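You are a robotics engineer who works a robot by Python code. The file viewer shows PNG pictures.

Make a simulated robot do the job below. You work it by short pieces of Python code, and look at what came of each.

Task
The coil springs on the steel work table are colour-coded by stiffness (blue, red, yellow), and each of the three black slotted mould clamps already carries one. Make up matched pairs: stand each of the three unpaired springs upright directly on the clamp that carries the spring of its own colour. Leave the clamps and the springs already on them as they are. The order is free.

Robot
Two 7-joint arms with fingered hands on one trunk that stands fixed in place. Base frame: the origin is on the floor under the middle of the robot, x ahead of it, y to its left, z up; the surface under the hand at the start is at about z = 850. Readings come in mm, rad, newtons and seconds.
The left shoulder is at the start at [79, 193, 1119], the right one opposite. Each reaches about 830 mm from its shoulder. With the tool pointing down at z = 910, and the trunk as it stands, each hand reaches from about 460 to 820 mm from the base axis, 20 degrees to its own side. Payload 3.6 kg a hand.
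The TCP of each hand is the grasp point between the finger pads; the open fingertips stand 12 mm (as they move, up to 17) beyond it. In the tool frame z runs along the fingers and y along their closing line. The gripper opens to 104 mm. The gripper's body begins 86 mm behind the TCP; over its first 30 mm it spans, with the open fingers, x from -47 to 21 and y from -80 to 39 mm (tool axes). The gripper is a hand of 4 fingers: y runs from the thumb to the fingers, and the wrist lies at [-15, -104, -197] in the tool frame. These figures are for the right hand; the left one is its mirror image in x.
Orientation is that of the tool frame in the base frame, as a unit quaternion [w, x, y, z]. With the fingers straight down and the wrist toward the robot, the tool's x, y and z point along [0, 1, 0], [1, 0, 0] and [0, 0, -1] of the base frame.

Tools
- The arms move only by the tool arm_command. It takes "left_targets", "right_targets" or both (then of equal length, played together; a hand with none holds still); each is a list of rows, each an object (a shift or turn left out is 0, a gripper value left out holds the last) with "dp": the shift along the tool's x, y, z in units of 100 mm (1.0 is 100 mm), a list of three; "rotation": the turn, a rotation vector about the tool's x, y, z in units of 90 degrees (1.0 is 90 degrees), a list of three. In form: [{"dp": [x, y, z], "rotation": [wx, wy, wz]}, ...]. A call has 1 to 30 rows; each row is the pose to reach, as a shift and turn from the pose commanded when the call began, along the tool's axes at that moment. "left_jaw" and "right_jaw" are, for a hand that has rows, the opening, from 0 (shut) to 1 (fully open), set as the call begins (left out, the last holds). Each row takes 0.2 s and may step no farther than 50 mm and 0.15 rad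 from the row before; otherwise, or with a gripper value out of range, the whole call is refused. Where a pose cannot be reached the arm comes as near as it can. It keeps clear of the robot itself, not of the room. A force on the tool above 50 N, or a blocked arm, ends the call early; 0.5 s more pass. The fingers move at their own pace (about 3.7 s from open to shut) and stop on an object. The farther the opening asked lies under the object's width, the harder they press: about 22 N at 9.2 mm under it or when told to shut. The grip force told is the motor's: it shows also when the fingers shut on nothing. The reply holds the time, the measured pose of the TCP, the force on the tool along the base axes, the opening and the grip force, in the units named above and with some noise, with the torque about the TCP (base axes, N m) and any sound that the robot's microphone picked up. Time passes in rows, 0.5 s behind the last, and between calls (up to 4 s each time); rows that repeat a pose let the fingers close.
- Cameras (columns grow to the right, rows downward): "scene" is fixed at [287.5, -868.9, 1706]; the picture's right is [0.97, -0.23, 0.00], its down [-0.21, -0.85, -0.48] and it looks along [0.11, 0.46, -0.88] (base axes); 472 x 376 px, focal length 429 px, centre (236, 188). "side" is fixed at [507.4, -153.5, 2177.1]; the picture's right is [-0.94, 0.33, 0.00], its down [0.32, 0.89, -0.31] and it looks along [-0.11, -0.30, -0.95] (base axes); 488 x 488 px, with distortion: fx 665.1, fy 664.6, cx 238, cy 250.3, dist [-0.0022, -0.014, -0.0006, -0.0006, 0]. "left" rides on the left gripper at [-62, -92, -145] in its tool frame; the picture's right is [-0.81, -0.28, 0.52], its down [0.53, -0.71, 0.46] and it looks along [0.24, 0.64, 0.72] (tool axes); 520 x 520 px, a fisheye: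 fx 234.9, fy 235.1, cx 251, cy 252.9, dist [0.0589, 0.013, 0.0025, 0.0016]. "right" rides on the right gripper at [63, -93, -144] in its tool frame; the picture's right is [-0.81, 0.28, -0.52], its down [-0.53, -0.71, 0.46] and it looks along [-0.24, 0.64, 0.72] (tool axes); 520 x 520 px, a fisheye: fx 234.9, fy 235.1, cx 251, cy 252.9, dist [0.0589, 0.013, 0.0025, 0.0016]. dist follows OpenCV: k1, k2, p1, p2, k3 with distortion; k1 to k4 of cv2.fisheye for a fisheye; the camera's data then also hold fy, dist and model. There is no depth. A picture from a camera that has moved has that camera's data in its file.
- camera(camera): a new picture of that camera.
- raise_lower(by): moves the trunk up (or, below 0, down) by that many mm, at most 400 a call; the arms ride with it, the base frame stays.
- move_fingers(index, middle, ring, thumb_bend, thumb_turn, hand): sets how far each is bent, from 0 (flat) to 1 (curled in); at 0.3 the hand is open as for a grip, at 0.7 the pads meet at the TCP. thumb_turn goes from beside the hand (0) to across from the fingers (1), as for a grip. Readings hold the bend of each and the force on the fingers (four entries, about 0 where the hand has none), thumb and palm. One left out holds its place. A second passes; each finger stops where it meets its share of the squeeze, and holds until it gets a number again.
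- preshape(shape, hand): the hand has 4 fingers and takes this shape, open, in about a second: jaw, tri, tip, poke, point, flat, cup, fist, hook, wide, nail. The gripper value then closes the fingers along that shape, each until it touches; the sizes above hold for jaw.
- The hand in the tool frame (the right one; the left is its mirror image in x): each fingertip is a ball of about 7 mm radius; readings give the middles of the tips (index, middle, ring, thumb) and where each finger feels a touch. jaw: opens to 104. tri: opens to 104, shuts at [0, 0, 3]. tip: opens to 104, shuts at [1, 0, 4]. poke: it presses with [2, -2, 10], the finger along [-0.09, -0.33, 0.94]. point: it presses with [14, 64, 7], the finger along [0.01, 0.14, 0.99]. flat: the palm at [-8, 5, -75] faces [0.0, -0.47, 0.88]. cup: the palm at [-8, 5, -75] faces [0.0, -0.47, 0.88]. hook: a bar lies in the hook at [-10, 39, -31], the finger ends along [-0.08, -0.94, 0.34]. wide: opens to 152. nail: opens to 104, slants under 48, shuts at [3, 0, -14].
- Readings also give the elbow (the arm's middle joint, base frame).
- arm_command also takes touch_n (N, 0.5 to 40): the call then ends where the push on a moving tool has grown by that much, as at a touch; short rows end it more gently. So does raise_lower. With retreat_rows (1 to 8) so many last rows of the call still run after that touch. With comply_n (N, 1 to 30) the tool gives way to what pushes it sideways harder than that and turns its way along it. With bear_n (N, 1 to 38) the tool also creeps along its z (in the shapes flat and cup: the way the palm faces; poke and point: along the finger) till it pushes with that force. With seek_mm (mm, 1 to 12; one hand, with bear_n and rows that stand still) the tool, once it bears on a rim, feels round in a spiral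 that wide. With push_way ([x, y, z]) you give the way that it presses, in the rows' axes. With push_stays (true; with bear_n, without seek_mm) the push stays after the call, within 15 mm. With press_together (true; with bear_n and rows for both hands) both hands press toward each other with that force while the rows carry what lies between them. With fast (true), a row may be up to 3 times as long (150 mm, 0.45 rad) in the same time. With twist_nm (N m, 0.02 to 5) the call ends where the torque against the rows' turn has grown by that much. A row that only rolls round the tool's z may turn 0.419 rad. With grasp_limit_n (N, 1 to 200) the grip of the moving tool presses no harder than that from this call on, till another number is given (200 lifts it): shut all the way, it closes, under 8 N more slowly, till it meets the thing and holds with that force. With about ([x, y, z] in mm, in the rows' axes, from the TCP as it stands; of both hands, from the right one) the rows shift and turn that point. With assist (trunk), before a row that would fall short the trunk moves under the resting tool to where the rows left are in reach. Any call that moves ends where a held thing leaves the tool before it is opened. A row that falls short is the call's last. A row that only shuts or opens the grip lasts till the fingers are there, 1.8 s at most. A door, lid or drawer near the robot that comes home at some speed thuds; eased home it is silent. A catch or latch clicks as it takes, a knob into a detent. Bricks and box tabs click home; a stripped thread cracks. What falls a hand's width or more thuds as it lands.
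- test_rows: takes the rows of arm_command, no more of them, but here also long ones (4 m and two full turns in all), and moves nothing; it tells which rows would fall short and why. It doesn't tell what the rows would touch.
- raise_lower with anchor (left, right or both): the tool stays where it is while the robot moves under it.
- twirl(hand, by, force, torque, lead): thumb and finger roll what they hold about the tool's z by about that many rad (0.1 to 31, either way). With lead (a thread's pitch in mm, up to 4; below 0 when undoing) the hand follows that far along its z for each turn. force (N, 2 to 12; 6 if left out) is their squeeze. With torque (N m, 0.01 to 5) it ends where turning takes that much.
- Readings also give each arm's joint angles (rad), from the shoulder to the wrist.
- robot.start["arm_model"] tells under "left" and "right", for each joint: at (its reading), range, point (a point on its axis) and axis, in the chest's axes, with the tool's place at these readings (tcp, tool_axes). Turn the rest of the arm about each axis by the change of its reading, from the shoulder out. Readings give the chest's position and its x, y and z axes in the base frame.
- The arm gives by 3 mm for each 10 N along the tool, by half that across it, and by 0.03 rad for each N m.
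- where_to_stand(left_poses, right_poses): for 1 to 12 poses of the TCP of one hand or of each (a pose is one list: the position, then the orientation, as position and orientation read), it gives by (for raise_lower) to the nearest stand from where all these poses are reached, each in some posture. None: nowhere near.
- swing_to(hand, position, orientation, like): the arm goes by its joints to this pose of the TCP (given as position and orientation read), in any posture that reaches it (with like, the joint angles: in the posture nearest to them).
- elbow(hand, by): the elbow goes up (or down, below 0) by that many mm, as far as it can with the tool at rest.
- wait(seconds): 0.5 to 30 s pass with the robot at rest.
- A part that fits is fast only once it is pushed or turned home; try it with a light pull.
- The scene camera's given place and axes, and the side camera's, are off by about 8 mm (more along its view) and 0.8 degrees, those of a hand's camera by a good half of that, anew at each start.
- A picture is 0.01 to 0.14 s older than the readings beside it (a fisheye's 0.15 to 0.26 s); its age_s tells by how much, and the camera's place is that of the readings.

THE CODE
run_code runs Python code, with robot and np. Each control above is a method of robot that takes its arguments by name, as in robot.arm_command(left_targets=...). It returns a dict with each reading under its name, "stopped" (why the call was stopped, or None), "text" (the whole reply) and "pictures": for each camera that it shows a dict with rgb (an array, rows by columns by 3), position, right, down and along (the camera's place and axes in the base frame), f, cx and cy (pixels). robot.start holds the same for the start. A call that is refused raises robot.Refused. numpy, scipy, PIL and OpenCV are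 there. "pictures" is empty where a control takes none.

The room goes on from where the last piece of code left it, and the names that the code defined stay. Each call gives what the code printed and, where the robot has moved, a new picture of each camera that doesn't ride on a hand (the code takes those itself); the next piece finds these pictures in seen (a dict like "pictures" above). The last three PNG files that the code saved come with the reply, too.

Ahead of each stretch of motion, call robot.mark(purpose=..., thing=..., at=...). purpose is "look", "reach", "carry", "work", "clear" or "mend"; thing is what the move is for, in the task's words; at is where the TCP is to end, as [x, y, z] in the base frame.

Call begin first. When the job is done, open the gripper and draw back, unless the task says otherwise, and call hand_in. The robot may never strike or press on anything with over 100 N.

Request:
begin()

```text
The code runs in /workdir/runs/start0.
t: 0.0
left_position: [415.6, -62.1, 1080.4]
left_orientation: [0.001, 0.707, 0.707, -0.002]
left_contact_force: [0.3, 0.3, -0.1]
left_moment: [0.03, 0.04, -0.03]
left_finger_gap: 103.8
left_gripper_force: 0.1
left_shape: jaw
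left_bend: [0.3, 0.3, 0.3, 0.3, 0.97]
left_finger forces: [0.0, 0.0, 0.0, 0.1, 0.1, 0.0]
left_fingertips: [[-6.5, 59.0, 3.1], [11.0, 59.2, 4.2], [28.0, 60.4, 0.8], [0.1, -58.6, 1.3]]
left_joint angles: [2.314, 0.171, -1.189, 2.018, 1.262, -2.011, 1.689]
left_elbow: [381.0, 220.3, 1186.7]
right_position: [373.5, -473.1, 1169.2]
right_orientation: [0.0, 0.707, 0.707, 0.0]
right_contact_force: [0.2, 1.0, -0.3]
right_moment: [0.04, 0.01, 0.03]
right_finger_gap: 103.8
right_gripper_force: 0.2
right_shape: jaw
right_bend: [0.3, 0.3, 0.3, 0.3, 0.97]
right_finger forces: [0.0, 0.0, 0.1, 0.0, 0.0, 0.1]
right_fingertips: [[6.0, 58.0, 2.9], [-11.0, 59.0, 3.6], [-28.2, 58.8, -0.3], [0.1, -58.8, 2.0]]
right_joint angles: [1.208, 2.161, -0.311, 1.747, 2.136, -1.225, -0.023]
right_elbow: [-1.4, -457.8, 1268.1]
trunk travel left (down, up): [-351.0, 185.0]
chest position: [62.6, 0.4, 1129.6]
chest axes: [[0.8522, 0.0, -0.5232], [0.0, 1.0, 0.0], [0.5232, 0.0, 0.8522]]
at 0 s; pictures: scene, side
```

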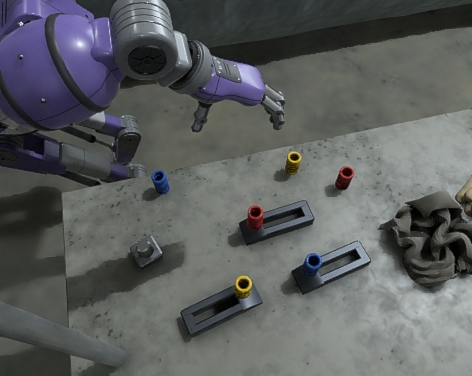

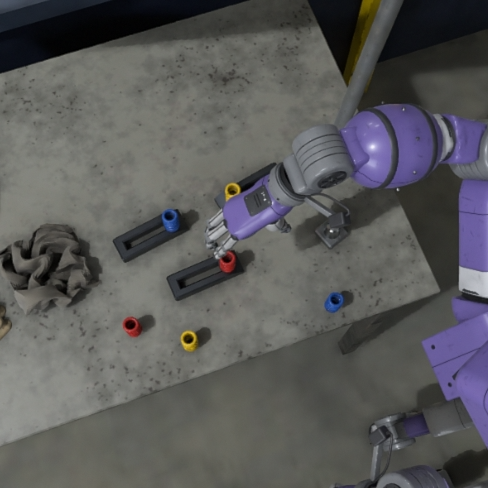

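```python
from PIL import Image
import cv2, json
print(robot.start.keys())
P=robot.start['pictures']
for k,v in P.items():
    print(k,{a:(b if a!='rgb' else b.shape) for a,b in v.items()})
def save(img,name,scale=1,box=None):
    im=Image.fromarray(img)
    if box: im=im.crop(box)
    im=im.resize((int(im.width*scale),int(im.height*scale)),Image.BICUBIC)
    im.save(name)
save(P['scene']['rgb'],'a.png',4,(120,130,400,360))
save(P['side']['rgb'],'b.png',4,(90,140,370,370))
r=robot.camera(camera='right')
print(r.keys())
pr=r['pictures']['right']
print({a:(b if a!='rgb' else b.shape) for a,b in pr.items()})
save(pr['rgb'],'c.png',2)
print(robot.start['arm_model'])
```

```text
dict_keys(['stopped', 'text', 't', 'left_position', 'left_orientation', 'left_contact_force', 'left_moment', 'left_finger_gap', 'left_gripper_force', 'left_shape', 'left_bend', 'left_finger forces', 'left_fingertips', 'left_joint angles', 'left_elbow', 'right_position', 'right_orientation', 'right_contact_force', 'right_moment', 'right_finger_gap', 'right_gripper_force', 'right_shape', 'right_bend', 'right_finger forces', 'right_fingertips', 'right_joint angles', 'right_elbow', 'trunk travel left (down, up)', 'chest position', 'chest axes', 'pictures', 'arm_model'])
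scene {'position': array([ 287.5, -868.9, 1706. ]), 'right': array([ 0.9722, -0.234 ,  0.    ]), 'down': array([-0.2057, -0.8547, -0.4767]), 'along': array([ 0.1115,  0.4635, -0.8791]), 'f': 428.7, 'cx': 236.0, 'cy': 188.0, 'age_s': 0.081, 'rgb': (376, 472, 3)}
right {'position': array([ 280. , -408.7, 1313.4]), 'right': array([ 0.2744, -0.8103,  0.5177]), 'down': array([-0.7136, -0.5326, -0.4553]), 'along': array([ 0.6446, -0.2445, -0.7243]), 'f': 234.9, 'cx': 251.0, 'cy': 252.9, 'fy': 235.1, 'dist': array([0.0589, 0.013 , 0.0025, 0.0016]), 'model': 'fisheye', 'age_s': 0.235, 'rgb': (520, 520, 3)}
left {'position': array([ 324.9, -124.9, 1225.3]), 'right': array([-0.276 , -0.8104, -0.5167]), 'down': array([-0.7122,  0.5334, -0.4563]), 'along': array([ 0.6454,  0.2421, -0.7244]), 'f': 234.9, 'cx': 251.0, 'cy': 252.9, 'fy': 235.1, 'dist': array([0.0589, 0.013 , 0.0025, 0.0016]), 'model': 'fisheye', 'age_s': 0.2, 'rgb': (520, 520, 3)}
side {'position': array([ 507.4, -153.5, 2177.1]), 'right': array([-0.9424,  0.3345,  0.    ]), 'down': array([ 0.3175,  0.8946, -0.3145]), 'along': array([-0.1052, -0.2964, -0.9493]), 'f': 665.1, 'cx': 238.0, 'cy': 250.3, 'fy': 664.6, 'dist': array([-0.0022, -0.014 , -0.0006, -0.0006,  0.    ]), 'model': 'radial', 'age_s': 0.089, 'rgb': (488, 488, 3)}
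dict_keys(['stopped', 'text', 'taken', 'pictures'])
{'position': array([ 280. , -408.7, 1313.4]), 'right': array([ 0.2744, -0.8103,  0.5177]), 'down': array([-0.7136, -0.5326, -0.4553]), 'along': array([ 0.6446, -0.2445, -0.7243]), 'f': 234.9, 'cx': 251.0, 'cy': 252.9, 'fy': 235.1, 'dist': array([0.0589, 0.013 , 0.0025, 0.0016]), 'model': 'fisheye', 'age_s': 0.235, 'rgb': (520, 520, 3)}
{'left': {'at': [2.31361, 0.17157, -1.18909, 2.01778, 1.26205, -2.0101, 1.69], 'range': [[-1.15192, 2.96706], [-0.40143, 2.56563], [-2.56563, 2.56563], [0.03491, 2.51327], [-2.86234, 2.86234], [-2.00713, 2.00713], [-3.00197, 3.00197]], 'point': [[20.0, 124.6, 0.0], [20.0, 192.6, 0.0], [87.9, 208.6, 62.4], [242.5, 219.2, 219.0], [219.7, 129.4, 246.5], [134.4, -46.5, 257.5], [185.6, -46.6, 237.4]], 'axis': [[0.0, -1.0, 0.0], [-0.6763, 0.0, 0.7366], [-0.7258, -0.1708, -0.6664], [0.6745, -0.3671, -0.6406], [0.4357, 0.8984, -0.0561], [-0.3629, 0.1183, -0.9243], [-0.9308, 0.0008, 0.3656]], 'slides': [False, False, False, False, False, False, False], 'tcp': [326.6, -61.8, 144.1], 'tool_axes': [[0.0005, 1.0, -0.0009], [0.8521, 0.0, 0.5234], [0.5234, -0.001, -0.8521]]}, 'right': {'at': [1.20742, 2.16002, -0.31119, 1.74777, 2.13611, -1.22592, -0.02251], 'range': [[-1.15192, 2.96706], [-0.40143, 2.56563], [-2.56563, 2.56563], [0.03491, 2.51327], [-2.86234, 2.86234], [-2.00713, 2.00713], [-3.00197, 3.00197]], 'point': [[20.0, -124.6, 0.0], [20.0, -192.6, 0.0], [-28.6, -270.4, 18.5], [-125.2, -457.0, 84.9], [-76.5, -483.7, 164.0], [52.5, -487.8, 311.3], [103.7, -487.8, 291.2]], 'axis': [[0.0, -1.0, 0.0], [-0.3555, 0.0, -0.9347], [-0.5193, -0.8314, 0.1975], [-0.631, 0.529, 0.5675], [0.6588, -0.0211, 0.7521], [-0.0081, -0.9997, -0.021], [0.9307, 0.0001, -0.3657]], 'slides': [False, False, False, False,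 False, False, False], 'tcp': [244.8, -472.8, 197.9], 'tool_axes': [[-0.0002, 1.0, 0.0], [0.8522, 0.0001, 0.5233], [0.5233, 0.0001, -0.8522]]}}
at 0 s; pictures: a.png, b.png, c.png
```

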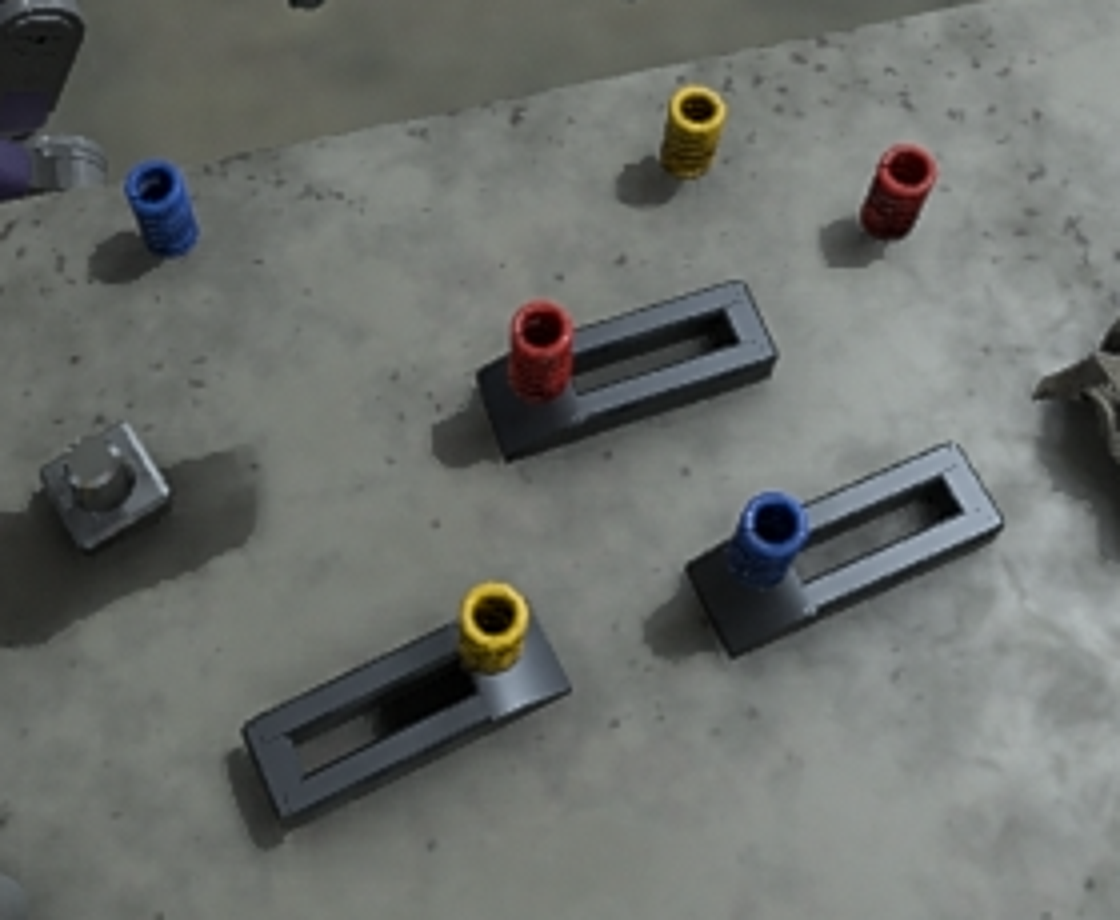

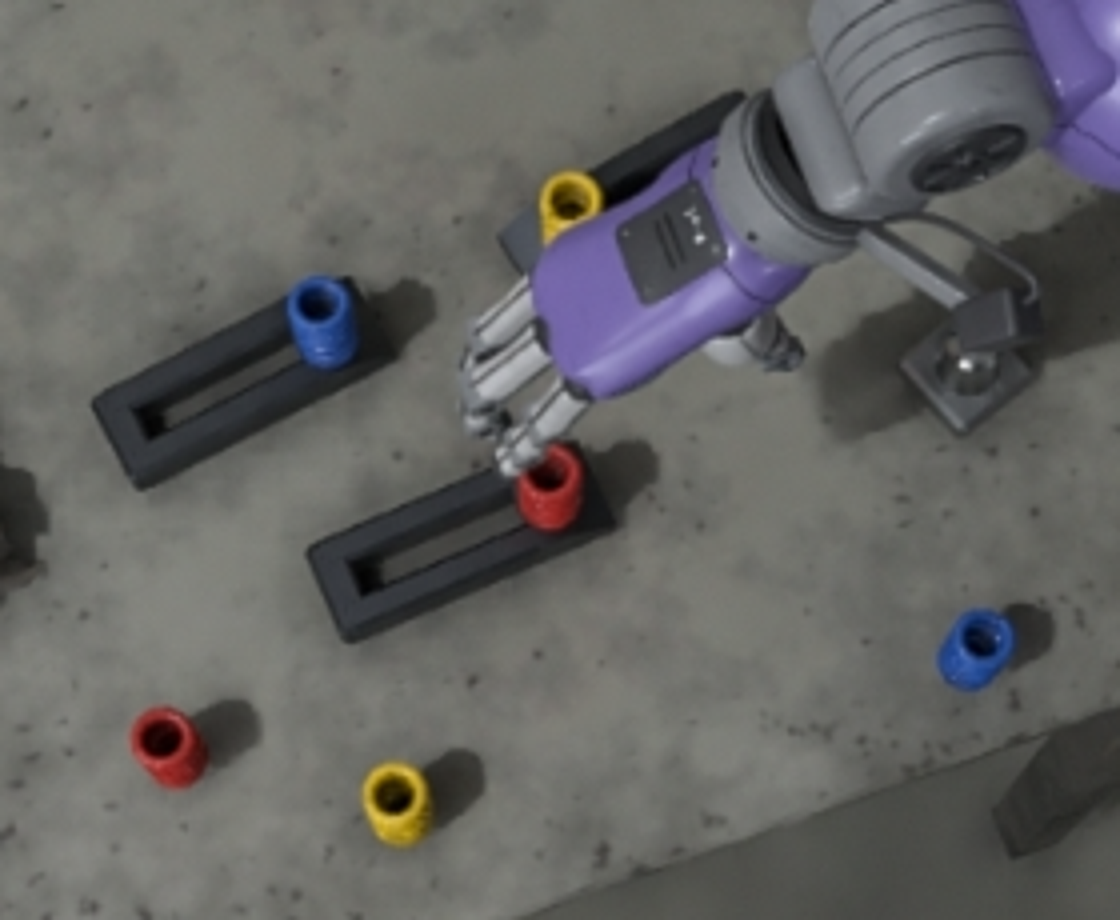

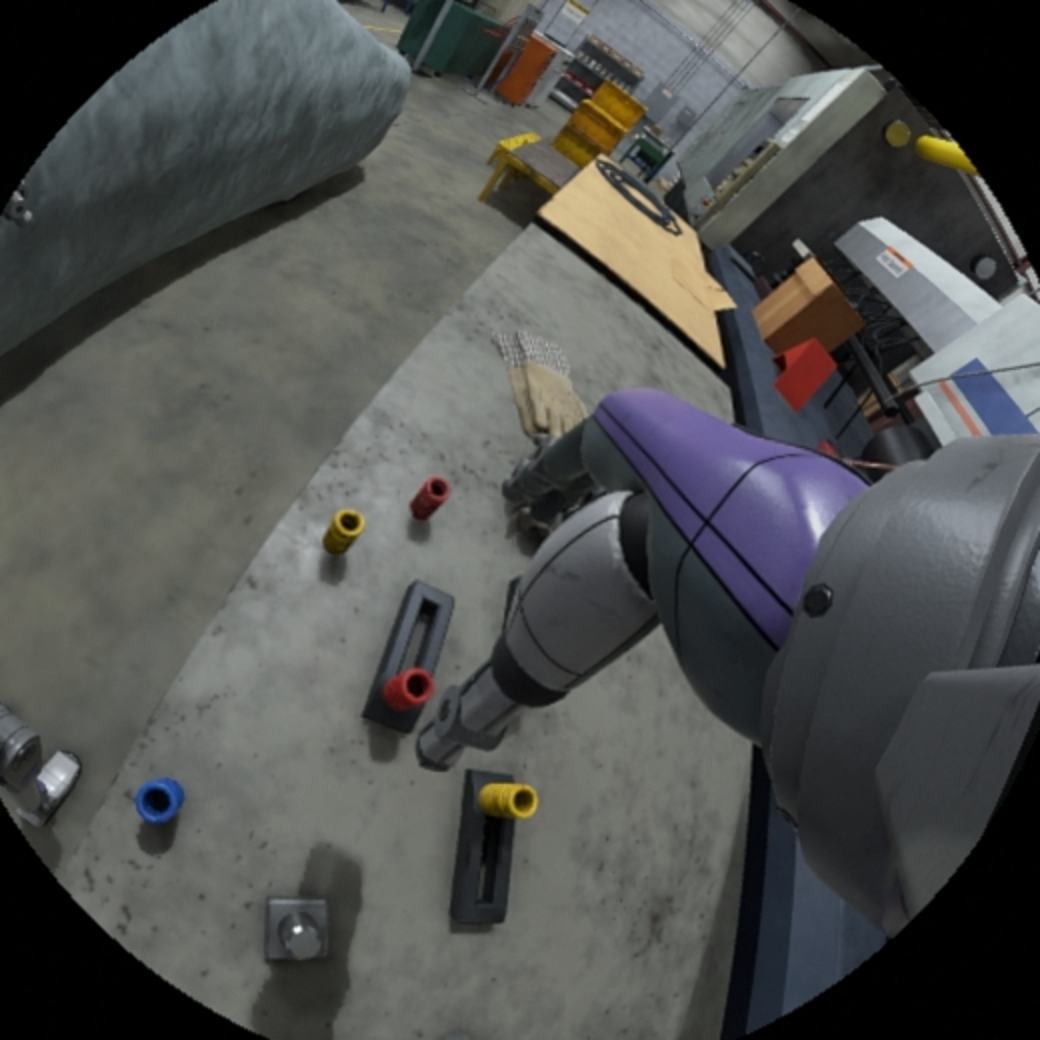

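```python
def avg(cam,n=6):
    ims=[];
    for i in range(n):
        p=robot.camera(camera=cam)['pictures'][cam]; ims.append(p['rgb'].astype(float))
    p=dict(p); p['rgb']=np.clip(np.mean(ims,0)+.5,0,255).astype(np.uint8); return p
def Rm(c): return np.array([c['right'],c['down'],c['along']],float)
def proj(c,X):
    X=np.atleast_2d(np.array(X,float)); Y=(X-c['position'])@Rm(c).T
    f=c['f']; fy=c.get('fy',f); m=c.get('model')
    if m=='fisheye':
        r=np.hypot(Y[:,0],Y[:,1]); th=np.arctan2(r,Y[:,2]); k=c['dist']
        td=th*(1+k[0]*th**2+k[1]*th**4+k[2]*th**6+k[3]*th**8)
        x=Y[:,0]/np.maximum(r,1e-9)*td; y=Y[:,1]/np.maximum(r,1e-9)*td
    else:
        x=Y[:,0]/Y[:,2]; y=Y[:,1]/Y[:,2]
        if m=='radial':
            k1,k2,p1,p2,k3=c['dist']; r2=x*x+y*y; s=1+k1*r2+k2*r2**2+k3*r2**3
            x,y=x*s+2*p1*x*y+p2*(r2+2*x*x), y*s+p1*(r2+2*y*y)+2*p2*x*y
    return np.stack([f*x+c['cx'],fy*y+c['cy']],1)
def ray(c,uv):
    f=c['f']; fy=c.get('fy',f); m=c.get('model')
    x=(uv[0]-c['cx'])/f; y=(uv[1]-c['cy'])/fy
    if m=='fisheye':
        td=np.hypot(x,y); th=td; k=c['dist']
        for i in range(30):
            th=th-(th*(1+k[0]*th**2+k[1]*th**4+k[2]*th**6+k[3]*th**8)-td)/(1+3*k[0]*th**2+5*k[1]*th**4+7*k[2]*th**6+9*k[3]*th**8)
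        d=np.array([x/td*np.sin(th),y/td*np.sin(th),np.cos(th)])
    elif m=='radial':
        q=cv2.undistortPoints(np.array([[[x,y]]]),np.eye(3),np.array(c['dist']))[0,0]; d=np.array([q[0],q[1],1])
    else: d=np.array([x,y,1.])
    d=Rm(c).T@d; return d/np.linalg.norm(d)
def onz(c,uv,z):
    d=ray(c,uv); return c['position']+d*(z-c['position'][2])/d[2]
def tri(obs):
    A=np.zeros((3,3)); b=np.zeros(3)
    for c,uv in obs:
        d=ray(c,uv); M=np.eye(3)-np.outer(d,d); A+=M; b+=M@c['position']
    X=np.linalg.solve(A,b)
    return X,[np.round(proj(c,X)[0]-uv,1) for c,uv in obs]
C0={k:avg(k) for k in ['scene','side','right','left']}
np.set_printoptions(precision=2,suppress=True)
save(C0['left']['rgb'],'a.png',2)
save(C0['right']['rgb'],'b.png',4,(50,220,300,490))
save(C0['scene']['rgb'],'c.png',6,(170,190,380,345))
```

```text
at 0 s; pictures: a.png, b.png, c.png
```

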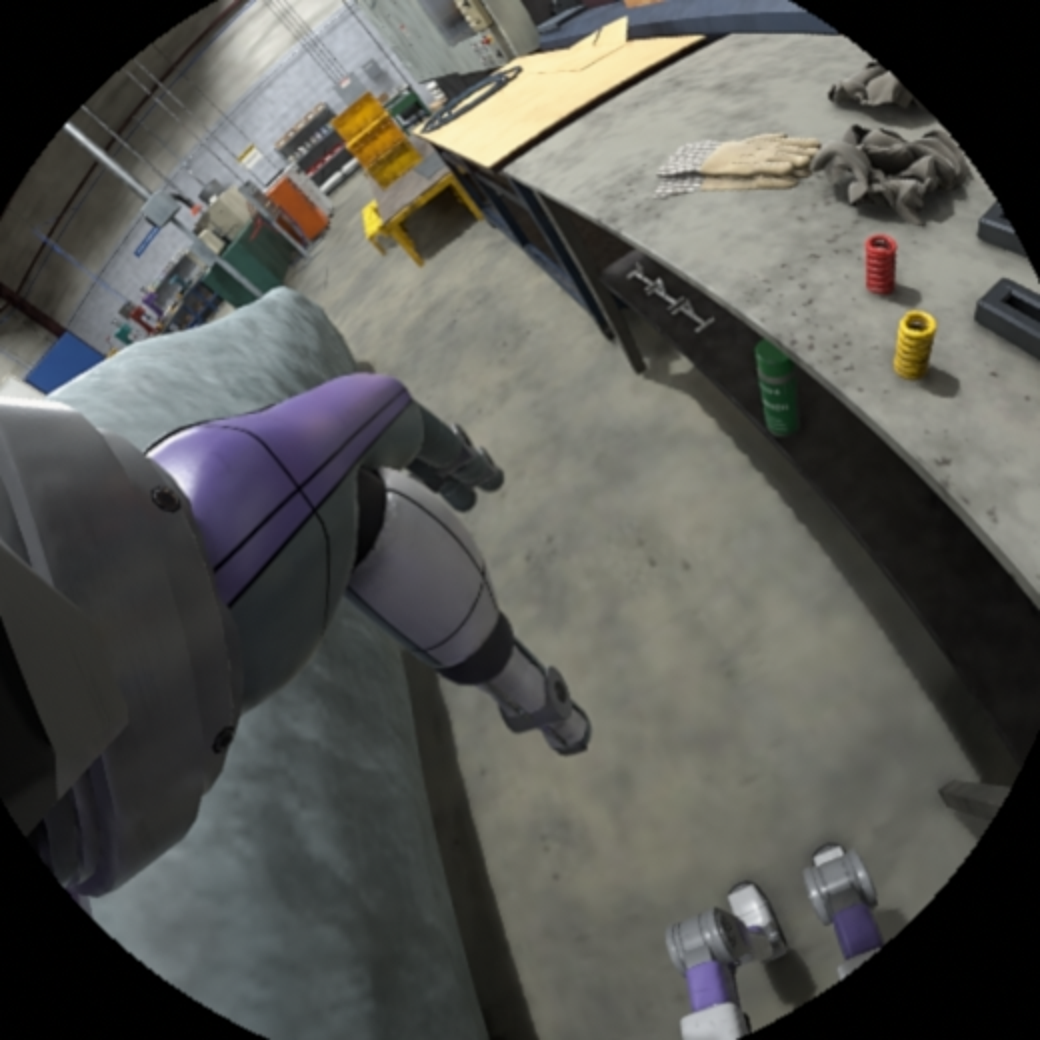

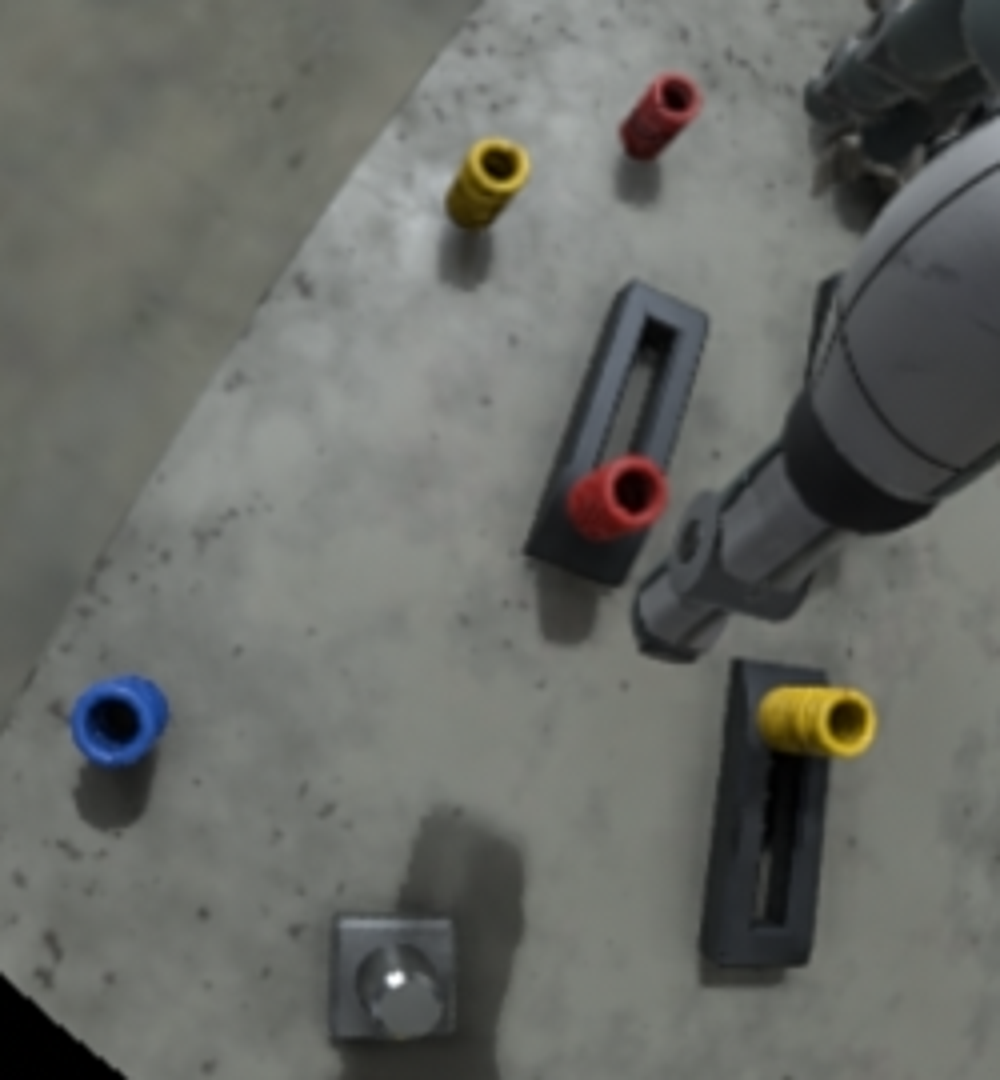

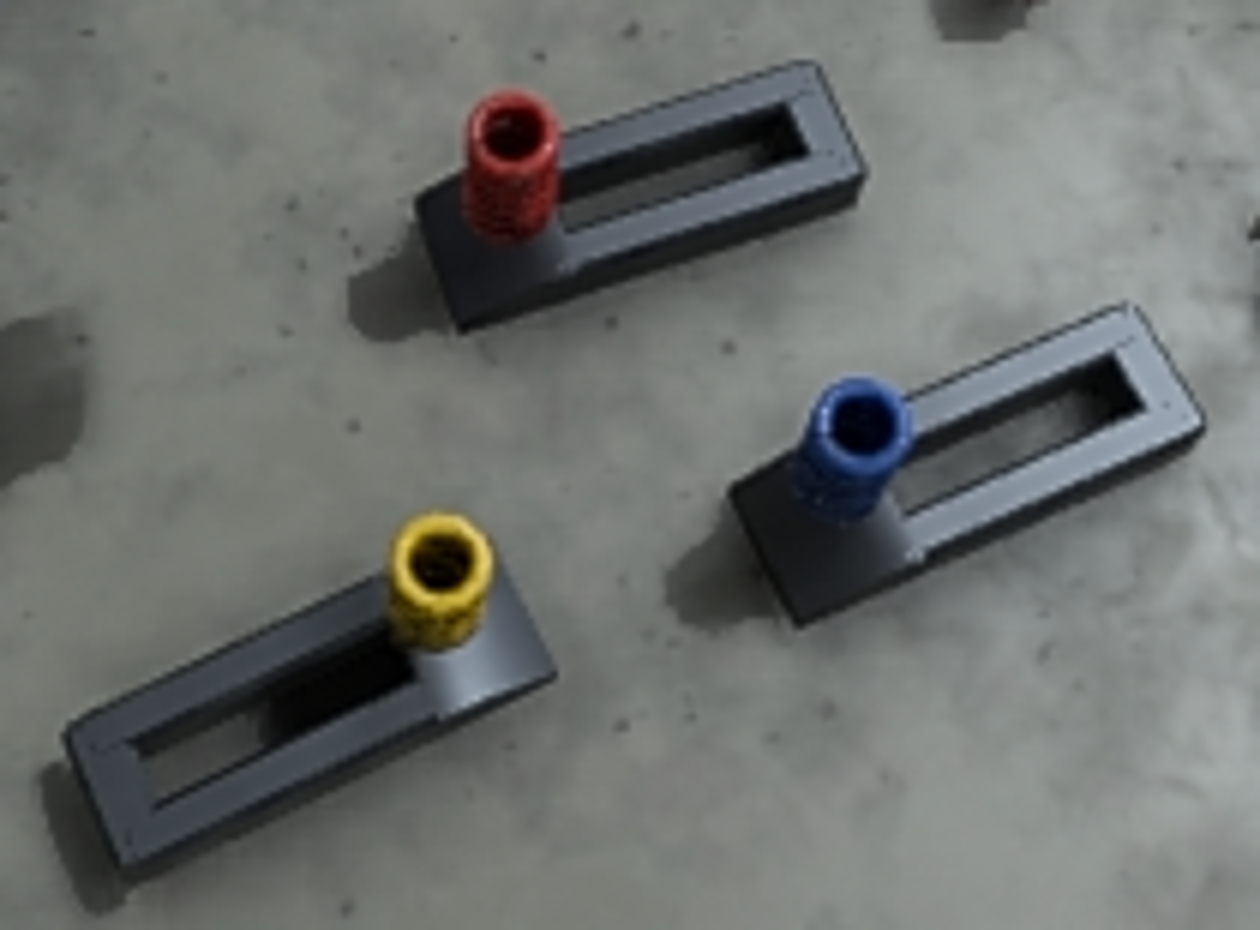

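```python
def px(X,Y,s,o): return np.array([o[0]+X/s,o[1]+Y/s])
sc=lambda X,Y:px(X,Y,4,(120,130)); sd=lambda X,Y:px(X,Y,4,(90,140)); rt=lambda X,Y:px(X,Y,4,(50,220)); lf=lambda X,Y:px(X,Y,2,(0,0))
sc6=lambda X,Y:px(X,Y,6,(170,190))
F={'bl':{'scene':sc(155,182),'side':sd(984,634),'right':rt(113,724)},
'yl':{'scene':sc(697,107),'side':sd(394,790),'right':rt(499,164),'left':lf(918,322)},
'rl':{'scene':sc(908,166),'side':sd(161,735),'right':rt(677,95),'left':lf(881,243)},
'rc':{'scene':sc6(513,130),'side':sd(552,468),'right':rt(633,489)},
'bc':{'scene':sc6(862,424),'side':sd(319,300)},
'yc':{'scene':sc6(441,561),'side':sd(571,197),'right':rt(846,721)},
'r_s1':{'scene':sc6(787,102),'side':sd(361,596),'right':rt(645,316)},
'r_s2':{'scene':sc6(811,154),'side':sd(347,560),'right':rt(677,330)},
'b_s1':{'scene':sc6(1115,354),'side':sd(147,442)},
'b_s2':{'scene':sc6(1146,407),'side':sd(131,408)},
'y_s1':{'scene':sc6(127,742),'right':rt(751,925)},
'y_s2':{'scene':sc6(155,811),'right':rt(785,927)},
}
for k,o in F.items():
    X,e=tri([(C0[c],uv) for c,uv in o.items()]); print(k,X,e)
save(C0['side']['rgb'],'a.png',7,(100,170,270,360))
save(C0['left']['rgb'],'b.png',8,(410,90,520,210))
save(C0['right']['rgb'],'c.png',7,(165,280,285,470))
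```

```text
bl [ 228.04 -386.92  925.44] [array([-3.7, -0.6]), array([-2.3,  1.4]), array([ 2.8, -0.4])]
yl [ 519.53 -408.37  914.46] [array([-4.2,  1.9]), array([-1. ,  3.1]), array([ 3.5, -2.7]), array([ 1. , -0.1])]
rl [ 617.41 -471.27  913.2 ] [array([-4.7,  2.6]), array([-1.2,  3.3]), array([ 3.2, -2.2]), array([ 0.3, -0.4])]
rc [ 398.95 -526.79  943.08] [array([-5.1,  1. ]), array([-1.7,  3.4]), array([ 4.7, -1.3])]
bc [ 479.45 -651.14  956.24] [array([-3.2, -0.4]), array([-2.9, -0.3])]
yc [ 342.47 -659.8   937.76] [array([-5. ,  1.5]), array([-1.6,  3.9]), array([ 4.2, -1.1])]
r_s1 [ 504.75 -514.16  883.68] [array([-4.9,  1.7]), array([-1.1,  2.8]), array([ 3.6, -2.2])]
r_s2 [ 506.78 -534.32  882.5 ] [array([-5.2,  1.5]), array([-1.6,  3.1]), array([ 3.8, -1.7])]
b_s1 [ 583.6  -630.81  898.19] [array([-3.2, -0.4]), array([-3. , -0.5])]
b_s2 [ 586.14 -650.71  899.47] [array([-3.4, -0.4]), array([-3.1, -0.6])]
y_s1 [ 241.53 -674.34  872.56] [array([-2.5,  0.4]), array([ 0.8, -2.3])]
y_s2 [ 244.95 -696.22  867.39] [array([-3. ,  0.5]), array([ 0.9, -2.7])]
at 0 s; pictures: a.png, b.png, c.png
```

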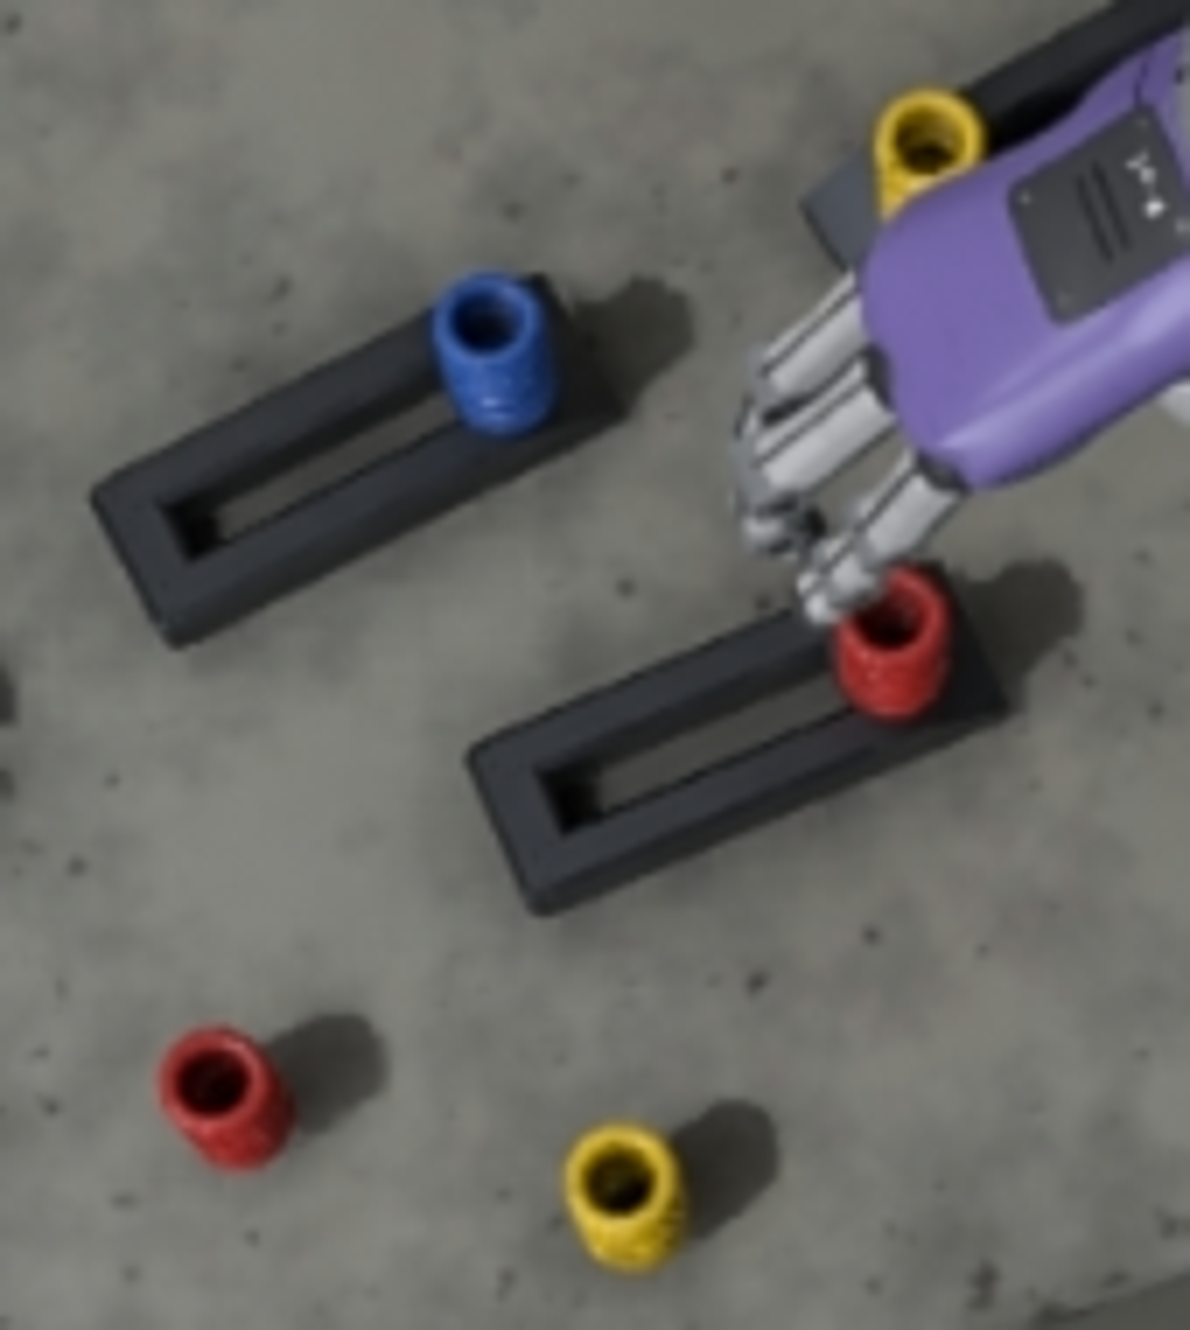

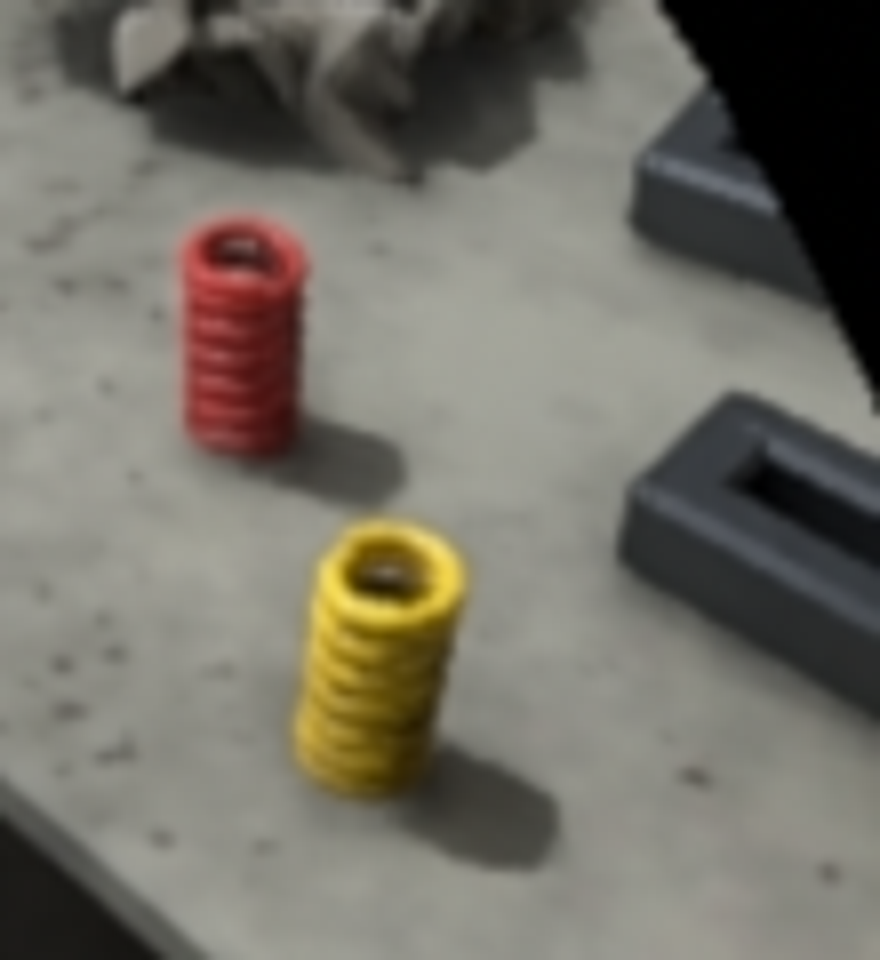

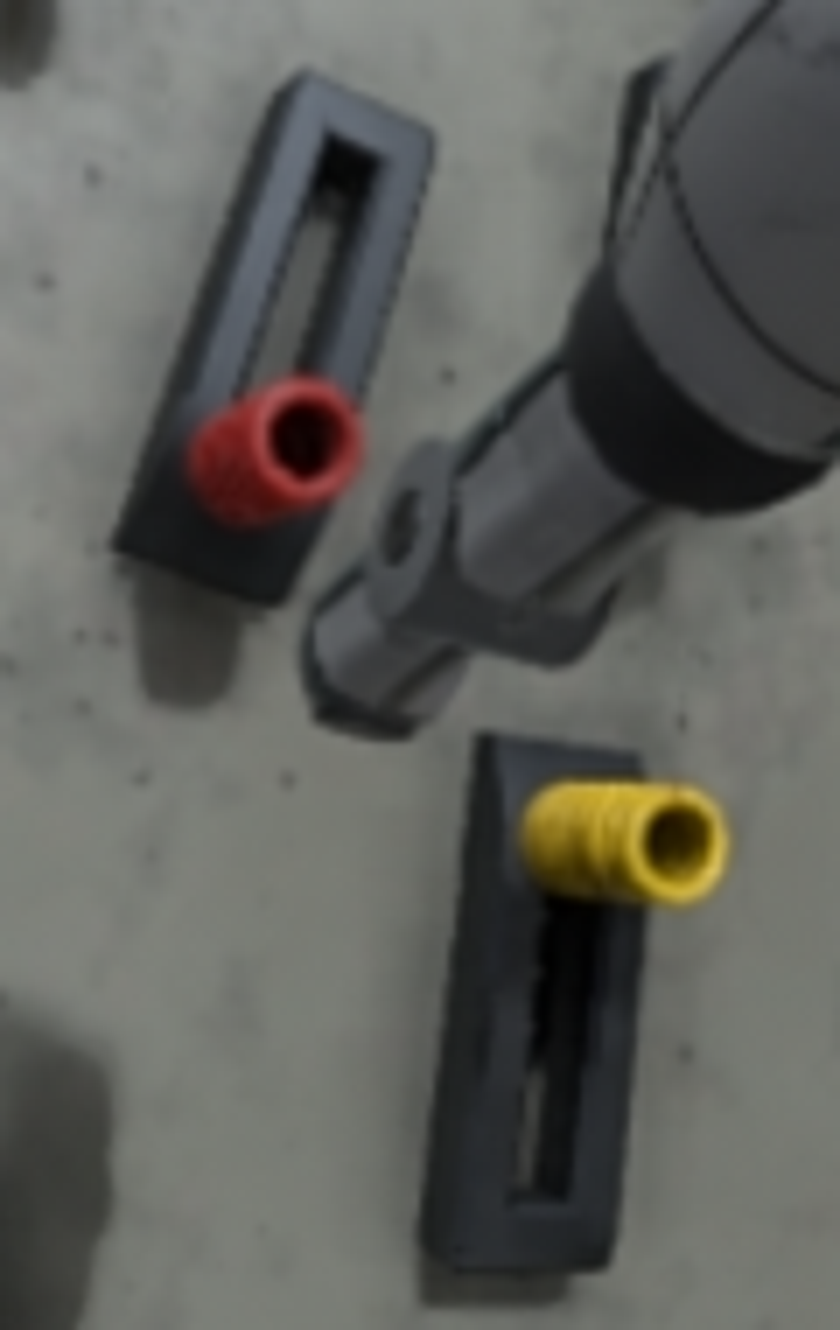

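```python
from scipy.spatial.transform import Rotation as Rot
from scipy.optimize import least_squares
sd7=lambda X,Y:px(X,Y,7,(100,170)); lf8=lambda X,Y:px(X,Y,8,(410,90)); rt7=lambda X,Y:px(X,Y,7,(165,280))
F={'bl':('L',{'scene':sc(155,182),'side':sd(984,634),'right':rt(113,724)}),
'yl':('L',{'scene':sc(697,107),'side':sd7(620,1180),'right':rt(499,164),'left':lf8(389,573)}),
'rl':('L',{'scene':sc(908,166),'side':sd7(213,1080),'right':rt(677,95),'left':lf8(244,254)}),
'rc':('T',{'scene':sc6(513,130),'side':sd7(892,616),'right':rt7(309,437)}),
'bc':('T',{'scene':sc6(862,424),'side':sd7(488,322)}),
'yc':('T',{'scene':sc6(441,561),'side':sd7(929,140),'right':rt7(676,843)}),
'r_s1':('C',{'scene':sc6(787,102),'side':sd7(563,834),'right':rt7(326,132),'left':lf8(728,482)}),
'r_s2':('C',{'scene':sc6(811,154),'side':sd7(535,770),'right':rt7(383,156),'left':lf8(764,441)}),
'b_s1':('C',{'scene':sc6(1115,354),'side':sd7(188,563)}),
'b_s2':('C',{'scene':sc6(1146,407),'side':sd7(156,503)}),
'y_s1':('C',{'scene':sc6(127,742),'right':rt7(507,1200)}),
'y_s2':('C',{'scene':sc6(155,811),'right':rt7(567,1203)}),
'p1':('Z',{'scene':sc6(611,322),'side':sd7(765,603),'right':rt7(447,375)}),
'p2':('Z',{'scene':sc6(630,31),'side':sd7(756,982),'right':rt7(44,281),'left':lf8(694,775)}),
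'p3':('Z',{'scene':sc6(353,426),'right':rt7(288,779)}),
'p4':('Z',{'scene':sc6(621,725),'side':sd7(730,175),'right':rt7(683,721)}),
'p5':('Z',{'scene':sc6(347,908),'right':rt7(686,1053)}),
'p6':('Z',{'scene':sc6(728,348),'side':sd7(626,586)}),
'p7':('Z',{'scene':sc6(540,55),'side':sd7(871,935),'left':lf8(829,872)}),
}
for k,(g,o) in F.items():
    if g=='Z': print(k,[onz(C0[c],uv,850) for c,uv in o.items()])
```

```text
p1 [array([ 438.55, -566.02,  850.  ]), array([ 421.36, -575.82,  850.  ]), array([ 460.15, -584.17,  850.  ])]
p2 [array([ 477.12, -455.96,  850.  ]), array([ 461.2 , -466.69,  850.  ]), array([ 426.17, -459.51,  850.  ]), array([ 471.14, -467.75,  850.  ])]
p3 [array([ 341.18, -581.98,  850.  ]), array([ 327.83, -581.07,  850.  ])]
p4 [array([ 403.47, -701.91,  850.  ]), array([ 386.85, -710.96,  850.  ]), array([ 388.8 , -699.62,  850.  ])]
p5 [array([ 303.33, -736.57,  850.  ]), array([ 289.71, -732.96,  850.  ])]
p6 [array([ 475.92, -585.01,  850.  ]), array([ 458.9 , -594.83,  850.  ])]
p7 [array([ 441.67, -457.82,  850.  ]), array([ 424.98, -468.77,  850.  ]), array([ 434.63, -469.72,  850.  ])]
at 0 s; pictures: none, as the robot has not moved
```

```python
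F['p1'][1].pop('right'); F['p6'][1]['right']=rt7(447,375); F['p7'][1]['right']=rt7(44,281); F['p2'][1]['right']=rt7(93,175)
def adj(c,p):
    # p: rotation (cam axes, rad), shift (cam axes, mm)
    R=Rm(c); R2=Rot.from_rotvec(p[:3]).as_matrix().T@R
    d=dict(c); d['right'],d['down'],d['along']=R2; d['position']=np.array(c['position'])+R.T@p[3:6]; return d
cams=['scene','side','right','left']; names=list(F)
def unpack(x):
    cp={c:x[6*i:6*i+6] for i,c in enumerate(cams)}; Z,H,T=x[24:27]
    zs={'Z':Z,'L':Z+H,'C':Z+T,'T':Z+T+H}
    pts={n:np.array([x[27+2*i],x[28+2*i],zs[F[n][0]]]) for i,n in enumerate(names)}
    return cp,pts
def res(x):
    cp,pts=unpack(x); r=[]
    cc={c:adj(C0[c],cp[c]) for c in cams}
    for n in names:
        for c,uv in F[n][1].items(): r+=list((proj(cc[c],pts[n])[0]-uv)/0.35)
    for c in cams:
        s=1 if c in('scene','side') else .55
        r+=list(cp[c][:3]/(0.01*s))+list(cp[c][3:]/(np.array([6,6,10])*s))
    r.append((x[24]-850)/5)
    return np.array(r)
x0=np.r_[np.zeros(24),850,60,28,np.concatenate([onz(C0['scene'],F[n][1]['scene'],880)[:2] for n in names])]
s=least_squares(res,x0); cp,pts=unpack(s.x)
cov=np.linalg.inv(s.jac.T@s.jac); sdv=np.sqrt(np.diag(cov))
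print(s.cost,len(s.fun),s.x[24:27],sdv[24:31])
for c in cams: print(c,np.degrees(cp[c][:3]),cp[c][3:])
for n in names: print(n,pts[n],[proj(adj(C0[c],cp[c]),pts[n])[0]-uv for c,uv in F[n][1].items()])
def ortho(c,z,box=(180,680,-760,-340),s=2.5):
    xs=np.arange(box[0],box[1],1/s)+.5/s; ys=np.arange(box[3],box[2],-1/s)-.5/s
    X,Y=np.meshgrid(xs,ys); uv=proj(c,np.stack([X.ravel(),Y.ravel(),np.full(X.size,z)],1))-0.5
    return cv2.remap(c['rgb'],uv[:,0].reshape(X.shape).astype(np.float32),uv[:,1].reshape(X.shape).astype(np.float32),cv2.INTER_CUBIC)
def grid(im,box,s,step=50):
    im=im.copy()
    for x in range(int(np.ceil(box[0]/step)*step),int(box[1]),step):
        u=int((x-box[0])*s); cv2.line(im,(u,0),(u,im.shape[0]),(0,255,0),1); cv2.putText(im,str(x),(u+2,12),0,.45,(255,255,255),1)
    for y in range(int(np.ceil(box[2]/step)*step),int(box[3]),step):
        v=int((box[3]-y)*s); cv2.line(im,(0,v),(im.shape[1],v),(0,255,0),1); cv2.putText(im,str(y),(2,v-2),0,.45,(255,255,255),1)
    return im
zc=s.x[24]+s.x[26]; box=(180,680,-760,-340)
for c,n in zip(['scene','side','right'],'abc'):
    save(grid(ortho(adj(C0[c],cp[c]),zc),box,2.5),n+'.png')
```

```text
29.14391594986018 135 [848.7   56.81  26.3 ] [3.74 0.71 0.6  2.99 2.67 3.25 2.73]
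scene [-0.21 -0.16  0.2 ] [-4.64  5.07  7.97]
side [-0.08 -0.26  0.05] [1.25 4.98 3.74]
right [-0.05  0.13 -0.19] [ 4.63 -2.97  0.58]
left [-0.03 -0.34  0.33] [-0.27  2.52 -1.28]
bl [ 226.33 -386.53  905.51] [array([-0.36,  0.35]), array([-0.05,  0.44]), array([ 0.18, -0.07])]
yl [ 521.92 -408.75  905.51] [array([ 0.11, -0.3 ]), array([ 0.34, -0.15]), array([ 0.06, -0.41]), array([ 0.26, -0.23])]
rl [ 619.68 -472.41  905.51] [array([0.06, 0.21]), array([0.23, 0.18]), array([-0.1,  0.1]), array([-0.12, -0.37])]
rc [ 401.48 -529.29  931.81] [array([0.08, 0.3 ]), array([-0.25,  0.  ]), array([-0.41,  0.08])]
bc [ 480.62 -651.06  931.81] [array([ 0.02, -0.04]), array([ 0.01, -0.05])]
yc [ 343.41 -662.16  931.81] [array([-0.1 ,  0.14]), array([-0.05, -0.08]), array([-0.17, -0.16])]
r_s1 [ 506.85 -516.51  875.  ] [array([-0.11,  0.32]), array([ 0.04, -0.25]), array([ 0.1 , -0.02]), array([-0.51,  0.41])]
r_s2 [ 509.26 -536.63  875.  ] [array([-0.09, -0.21]), array([-0.16,  0.22]), array([0.3 , 0.22]), array([0.08, 0.06])]
b_s1 [ 585.6  -631.54  875.  ] [array([-0.1 , -0.12]), array([-0.12, -0.13])]
b_s2 [ 588.98 -651.98  875.  ] [array([0.05, 0.09]), array([0.07, 0.1 ])]
y_s1 [ 239.29 -679.1   875.  ] [array([ 0.4, -0.1]), array([-0.08,  0.42])]
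y_s2 [ 243.03 -700.22  875.  ] [array([-0.16, -0.83]), array([1.01, 0.35])]
p1 [ 428.47 -571.26  848.7 ] [array([-0.11, -0.04]), array([-0.12, -0.03])]
p2 [ 467.75 -462.52  848.7 ] [array([ 0.32, -0.22]), array([ 0.05, -0.11]), array([-0.04, -0.06]), array([0.2 , 0.15])]
p3 [ 332.3  -587.03  848.7 ] [array([-0.02,  0.09]), array([-0.06, -0.06])]
p4 [ 393.91 -706.08  848.7 ] [array([0.11, 0.22]), array([-0.02, -0.11]), array([-0.47, -0.08])]
p5 [ 294.33 -740.17  848.7 ] [array([-0.11,  0.33]), array([-0.36, -0.33])]
p6 [ 465.75 -590.18  848.7 ] [array([ 0.07, -0.07]), array([-0.04, -0.03]), array([-0.05,  0.11])]
p7 [ 431.73 -464.34  848.7 ] [array([-0.1 , -0.07]), array([0.04, 0.01]), array([0.02, 0.03]), array([ 0.18, -0.09])]
at 0 s; pictures: a.png, b.png, c.png
```

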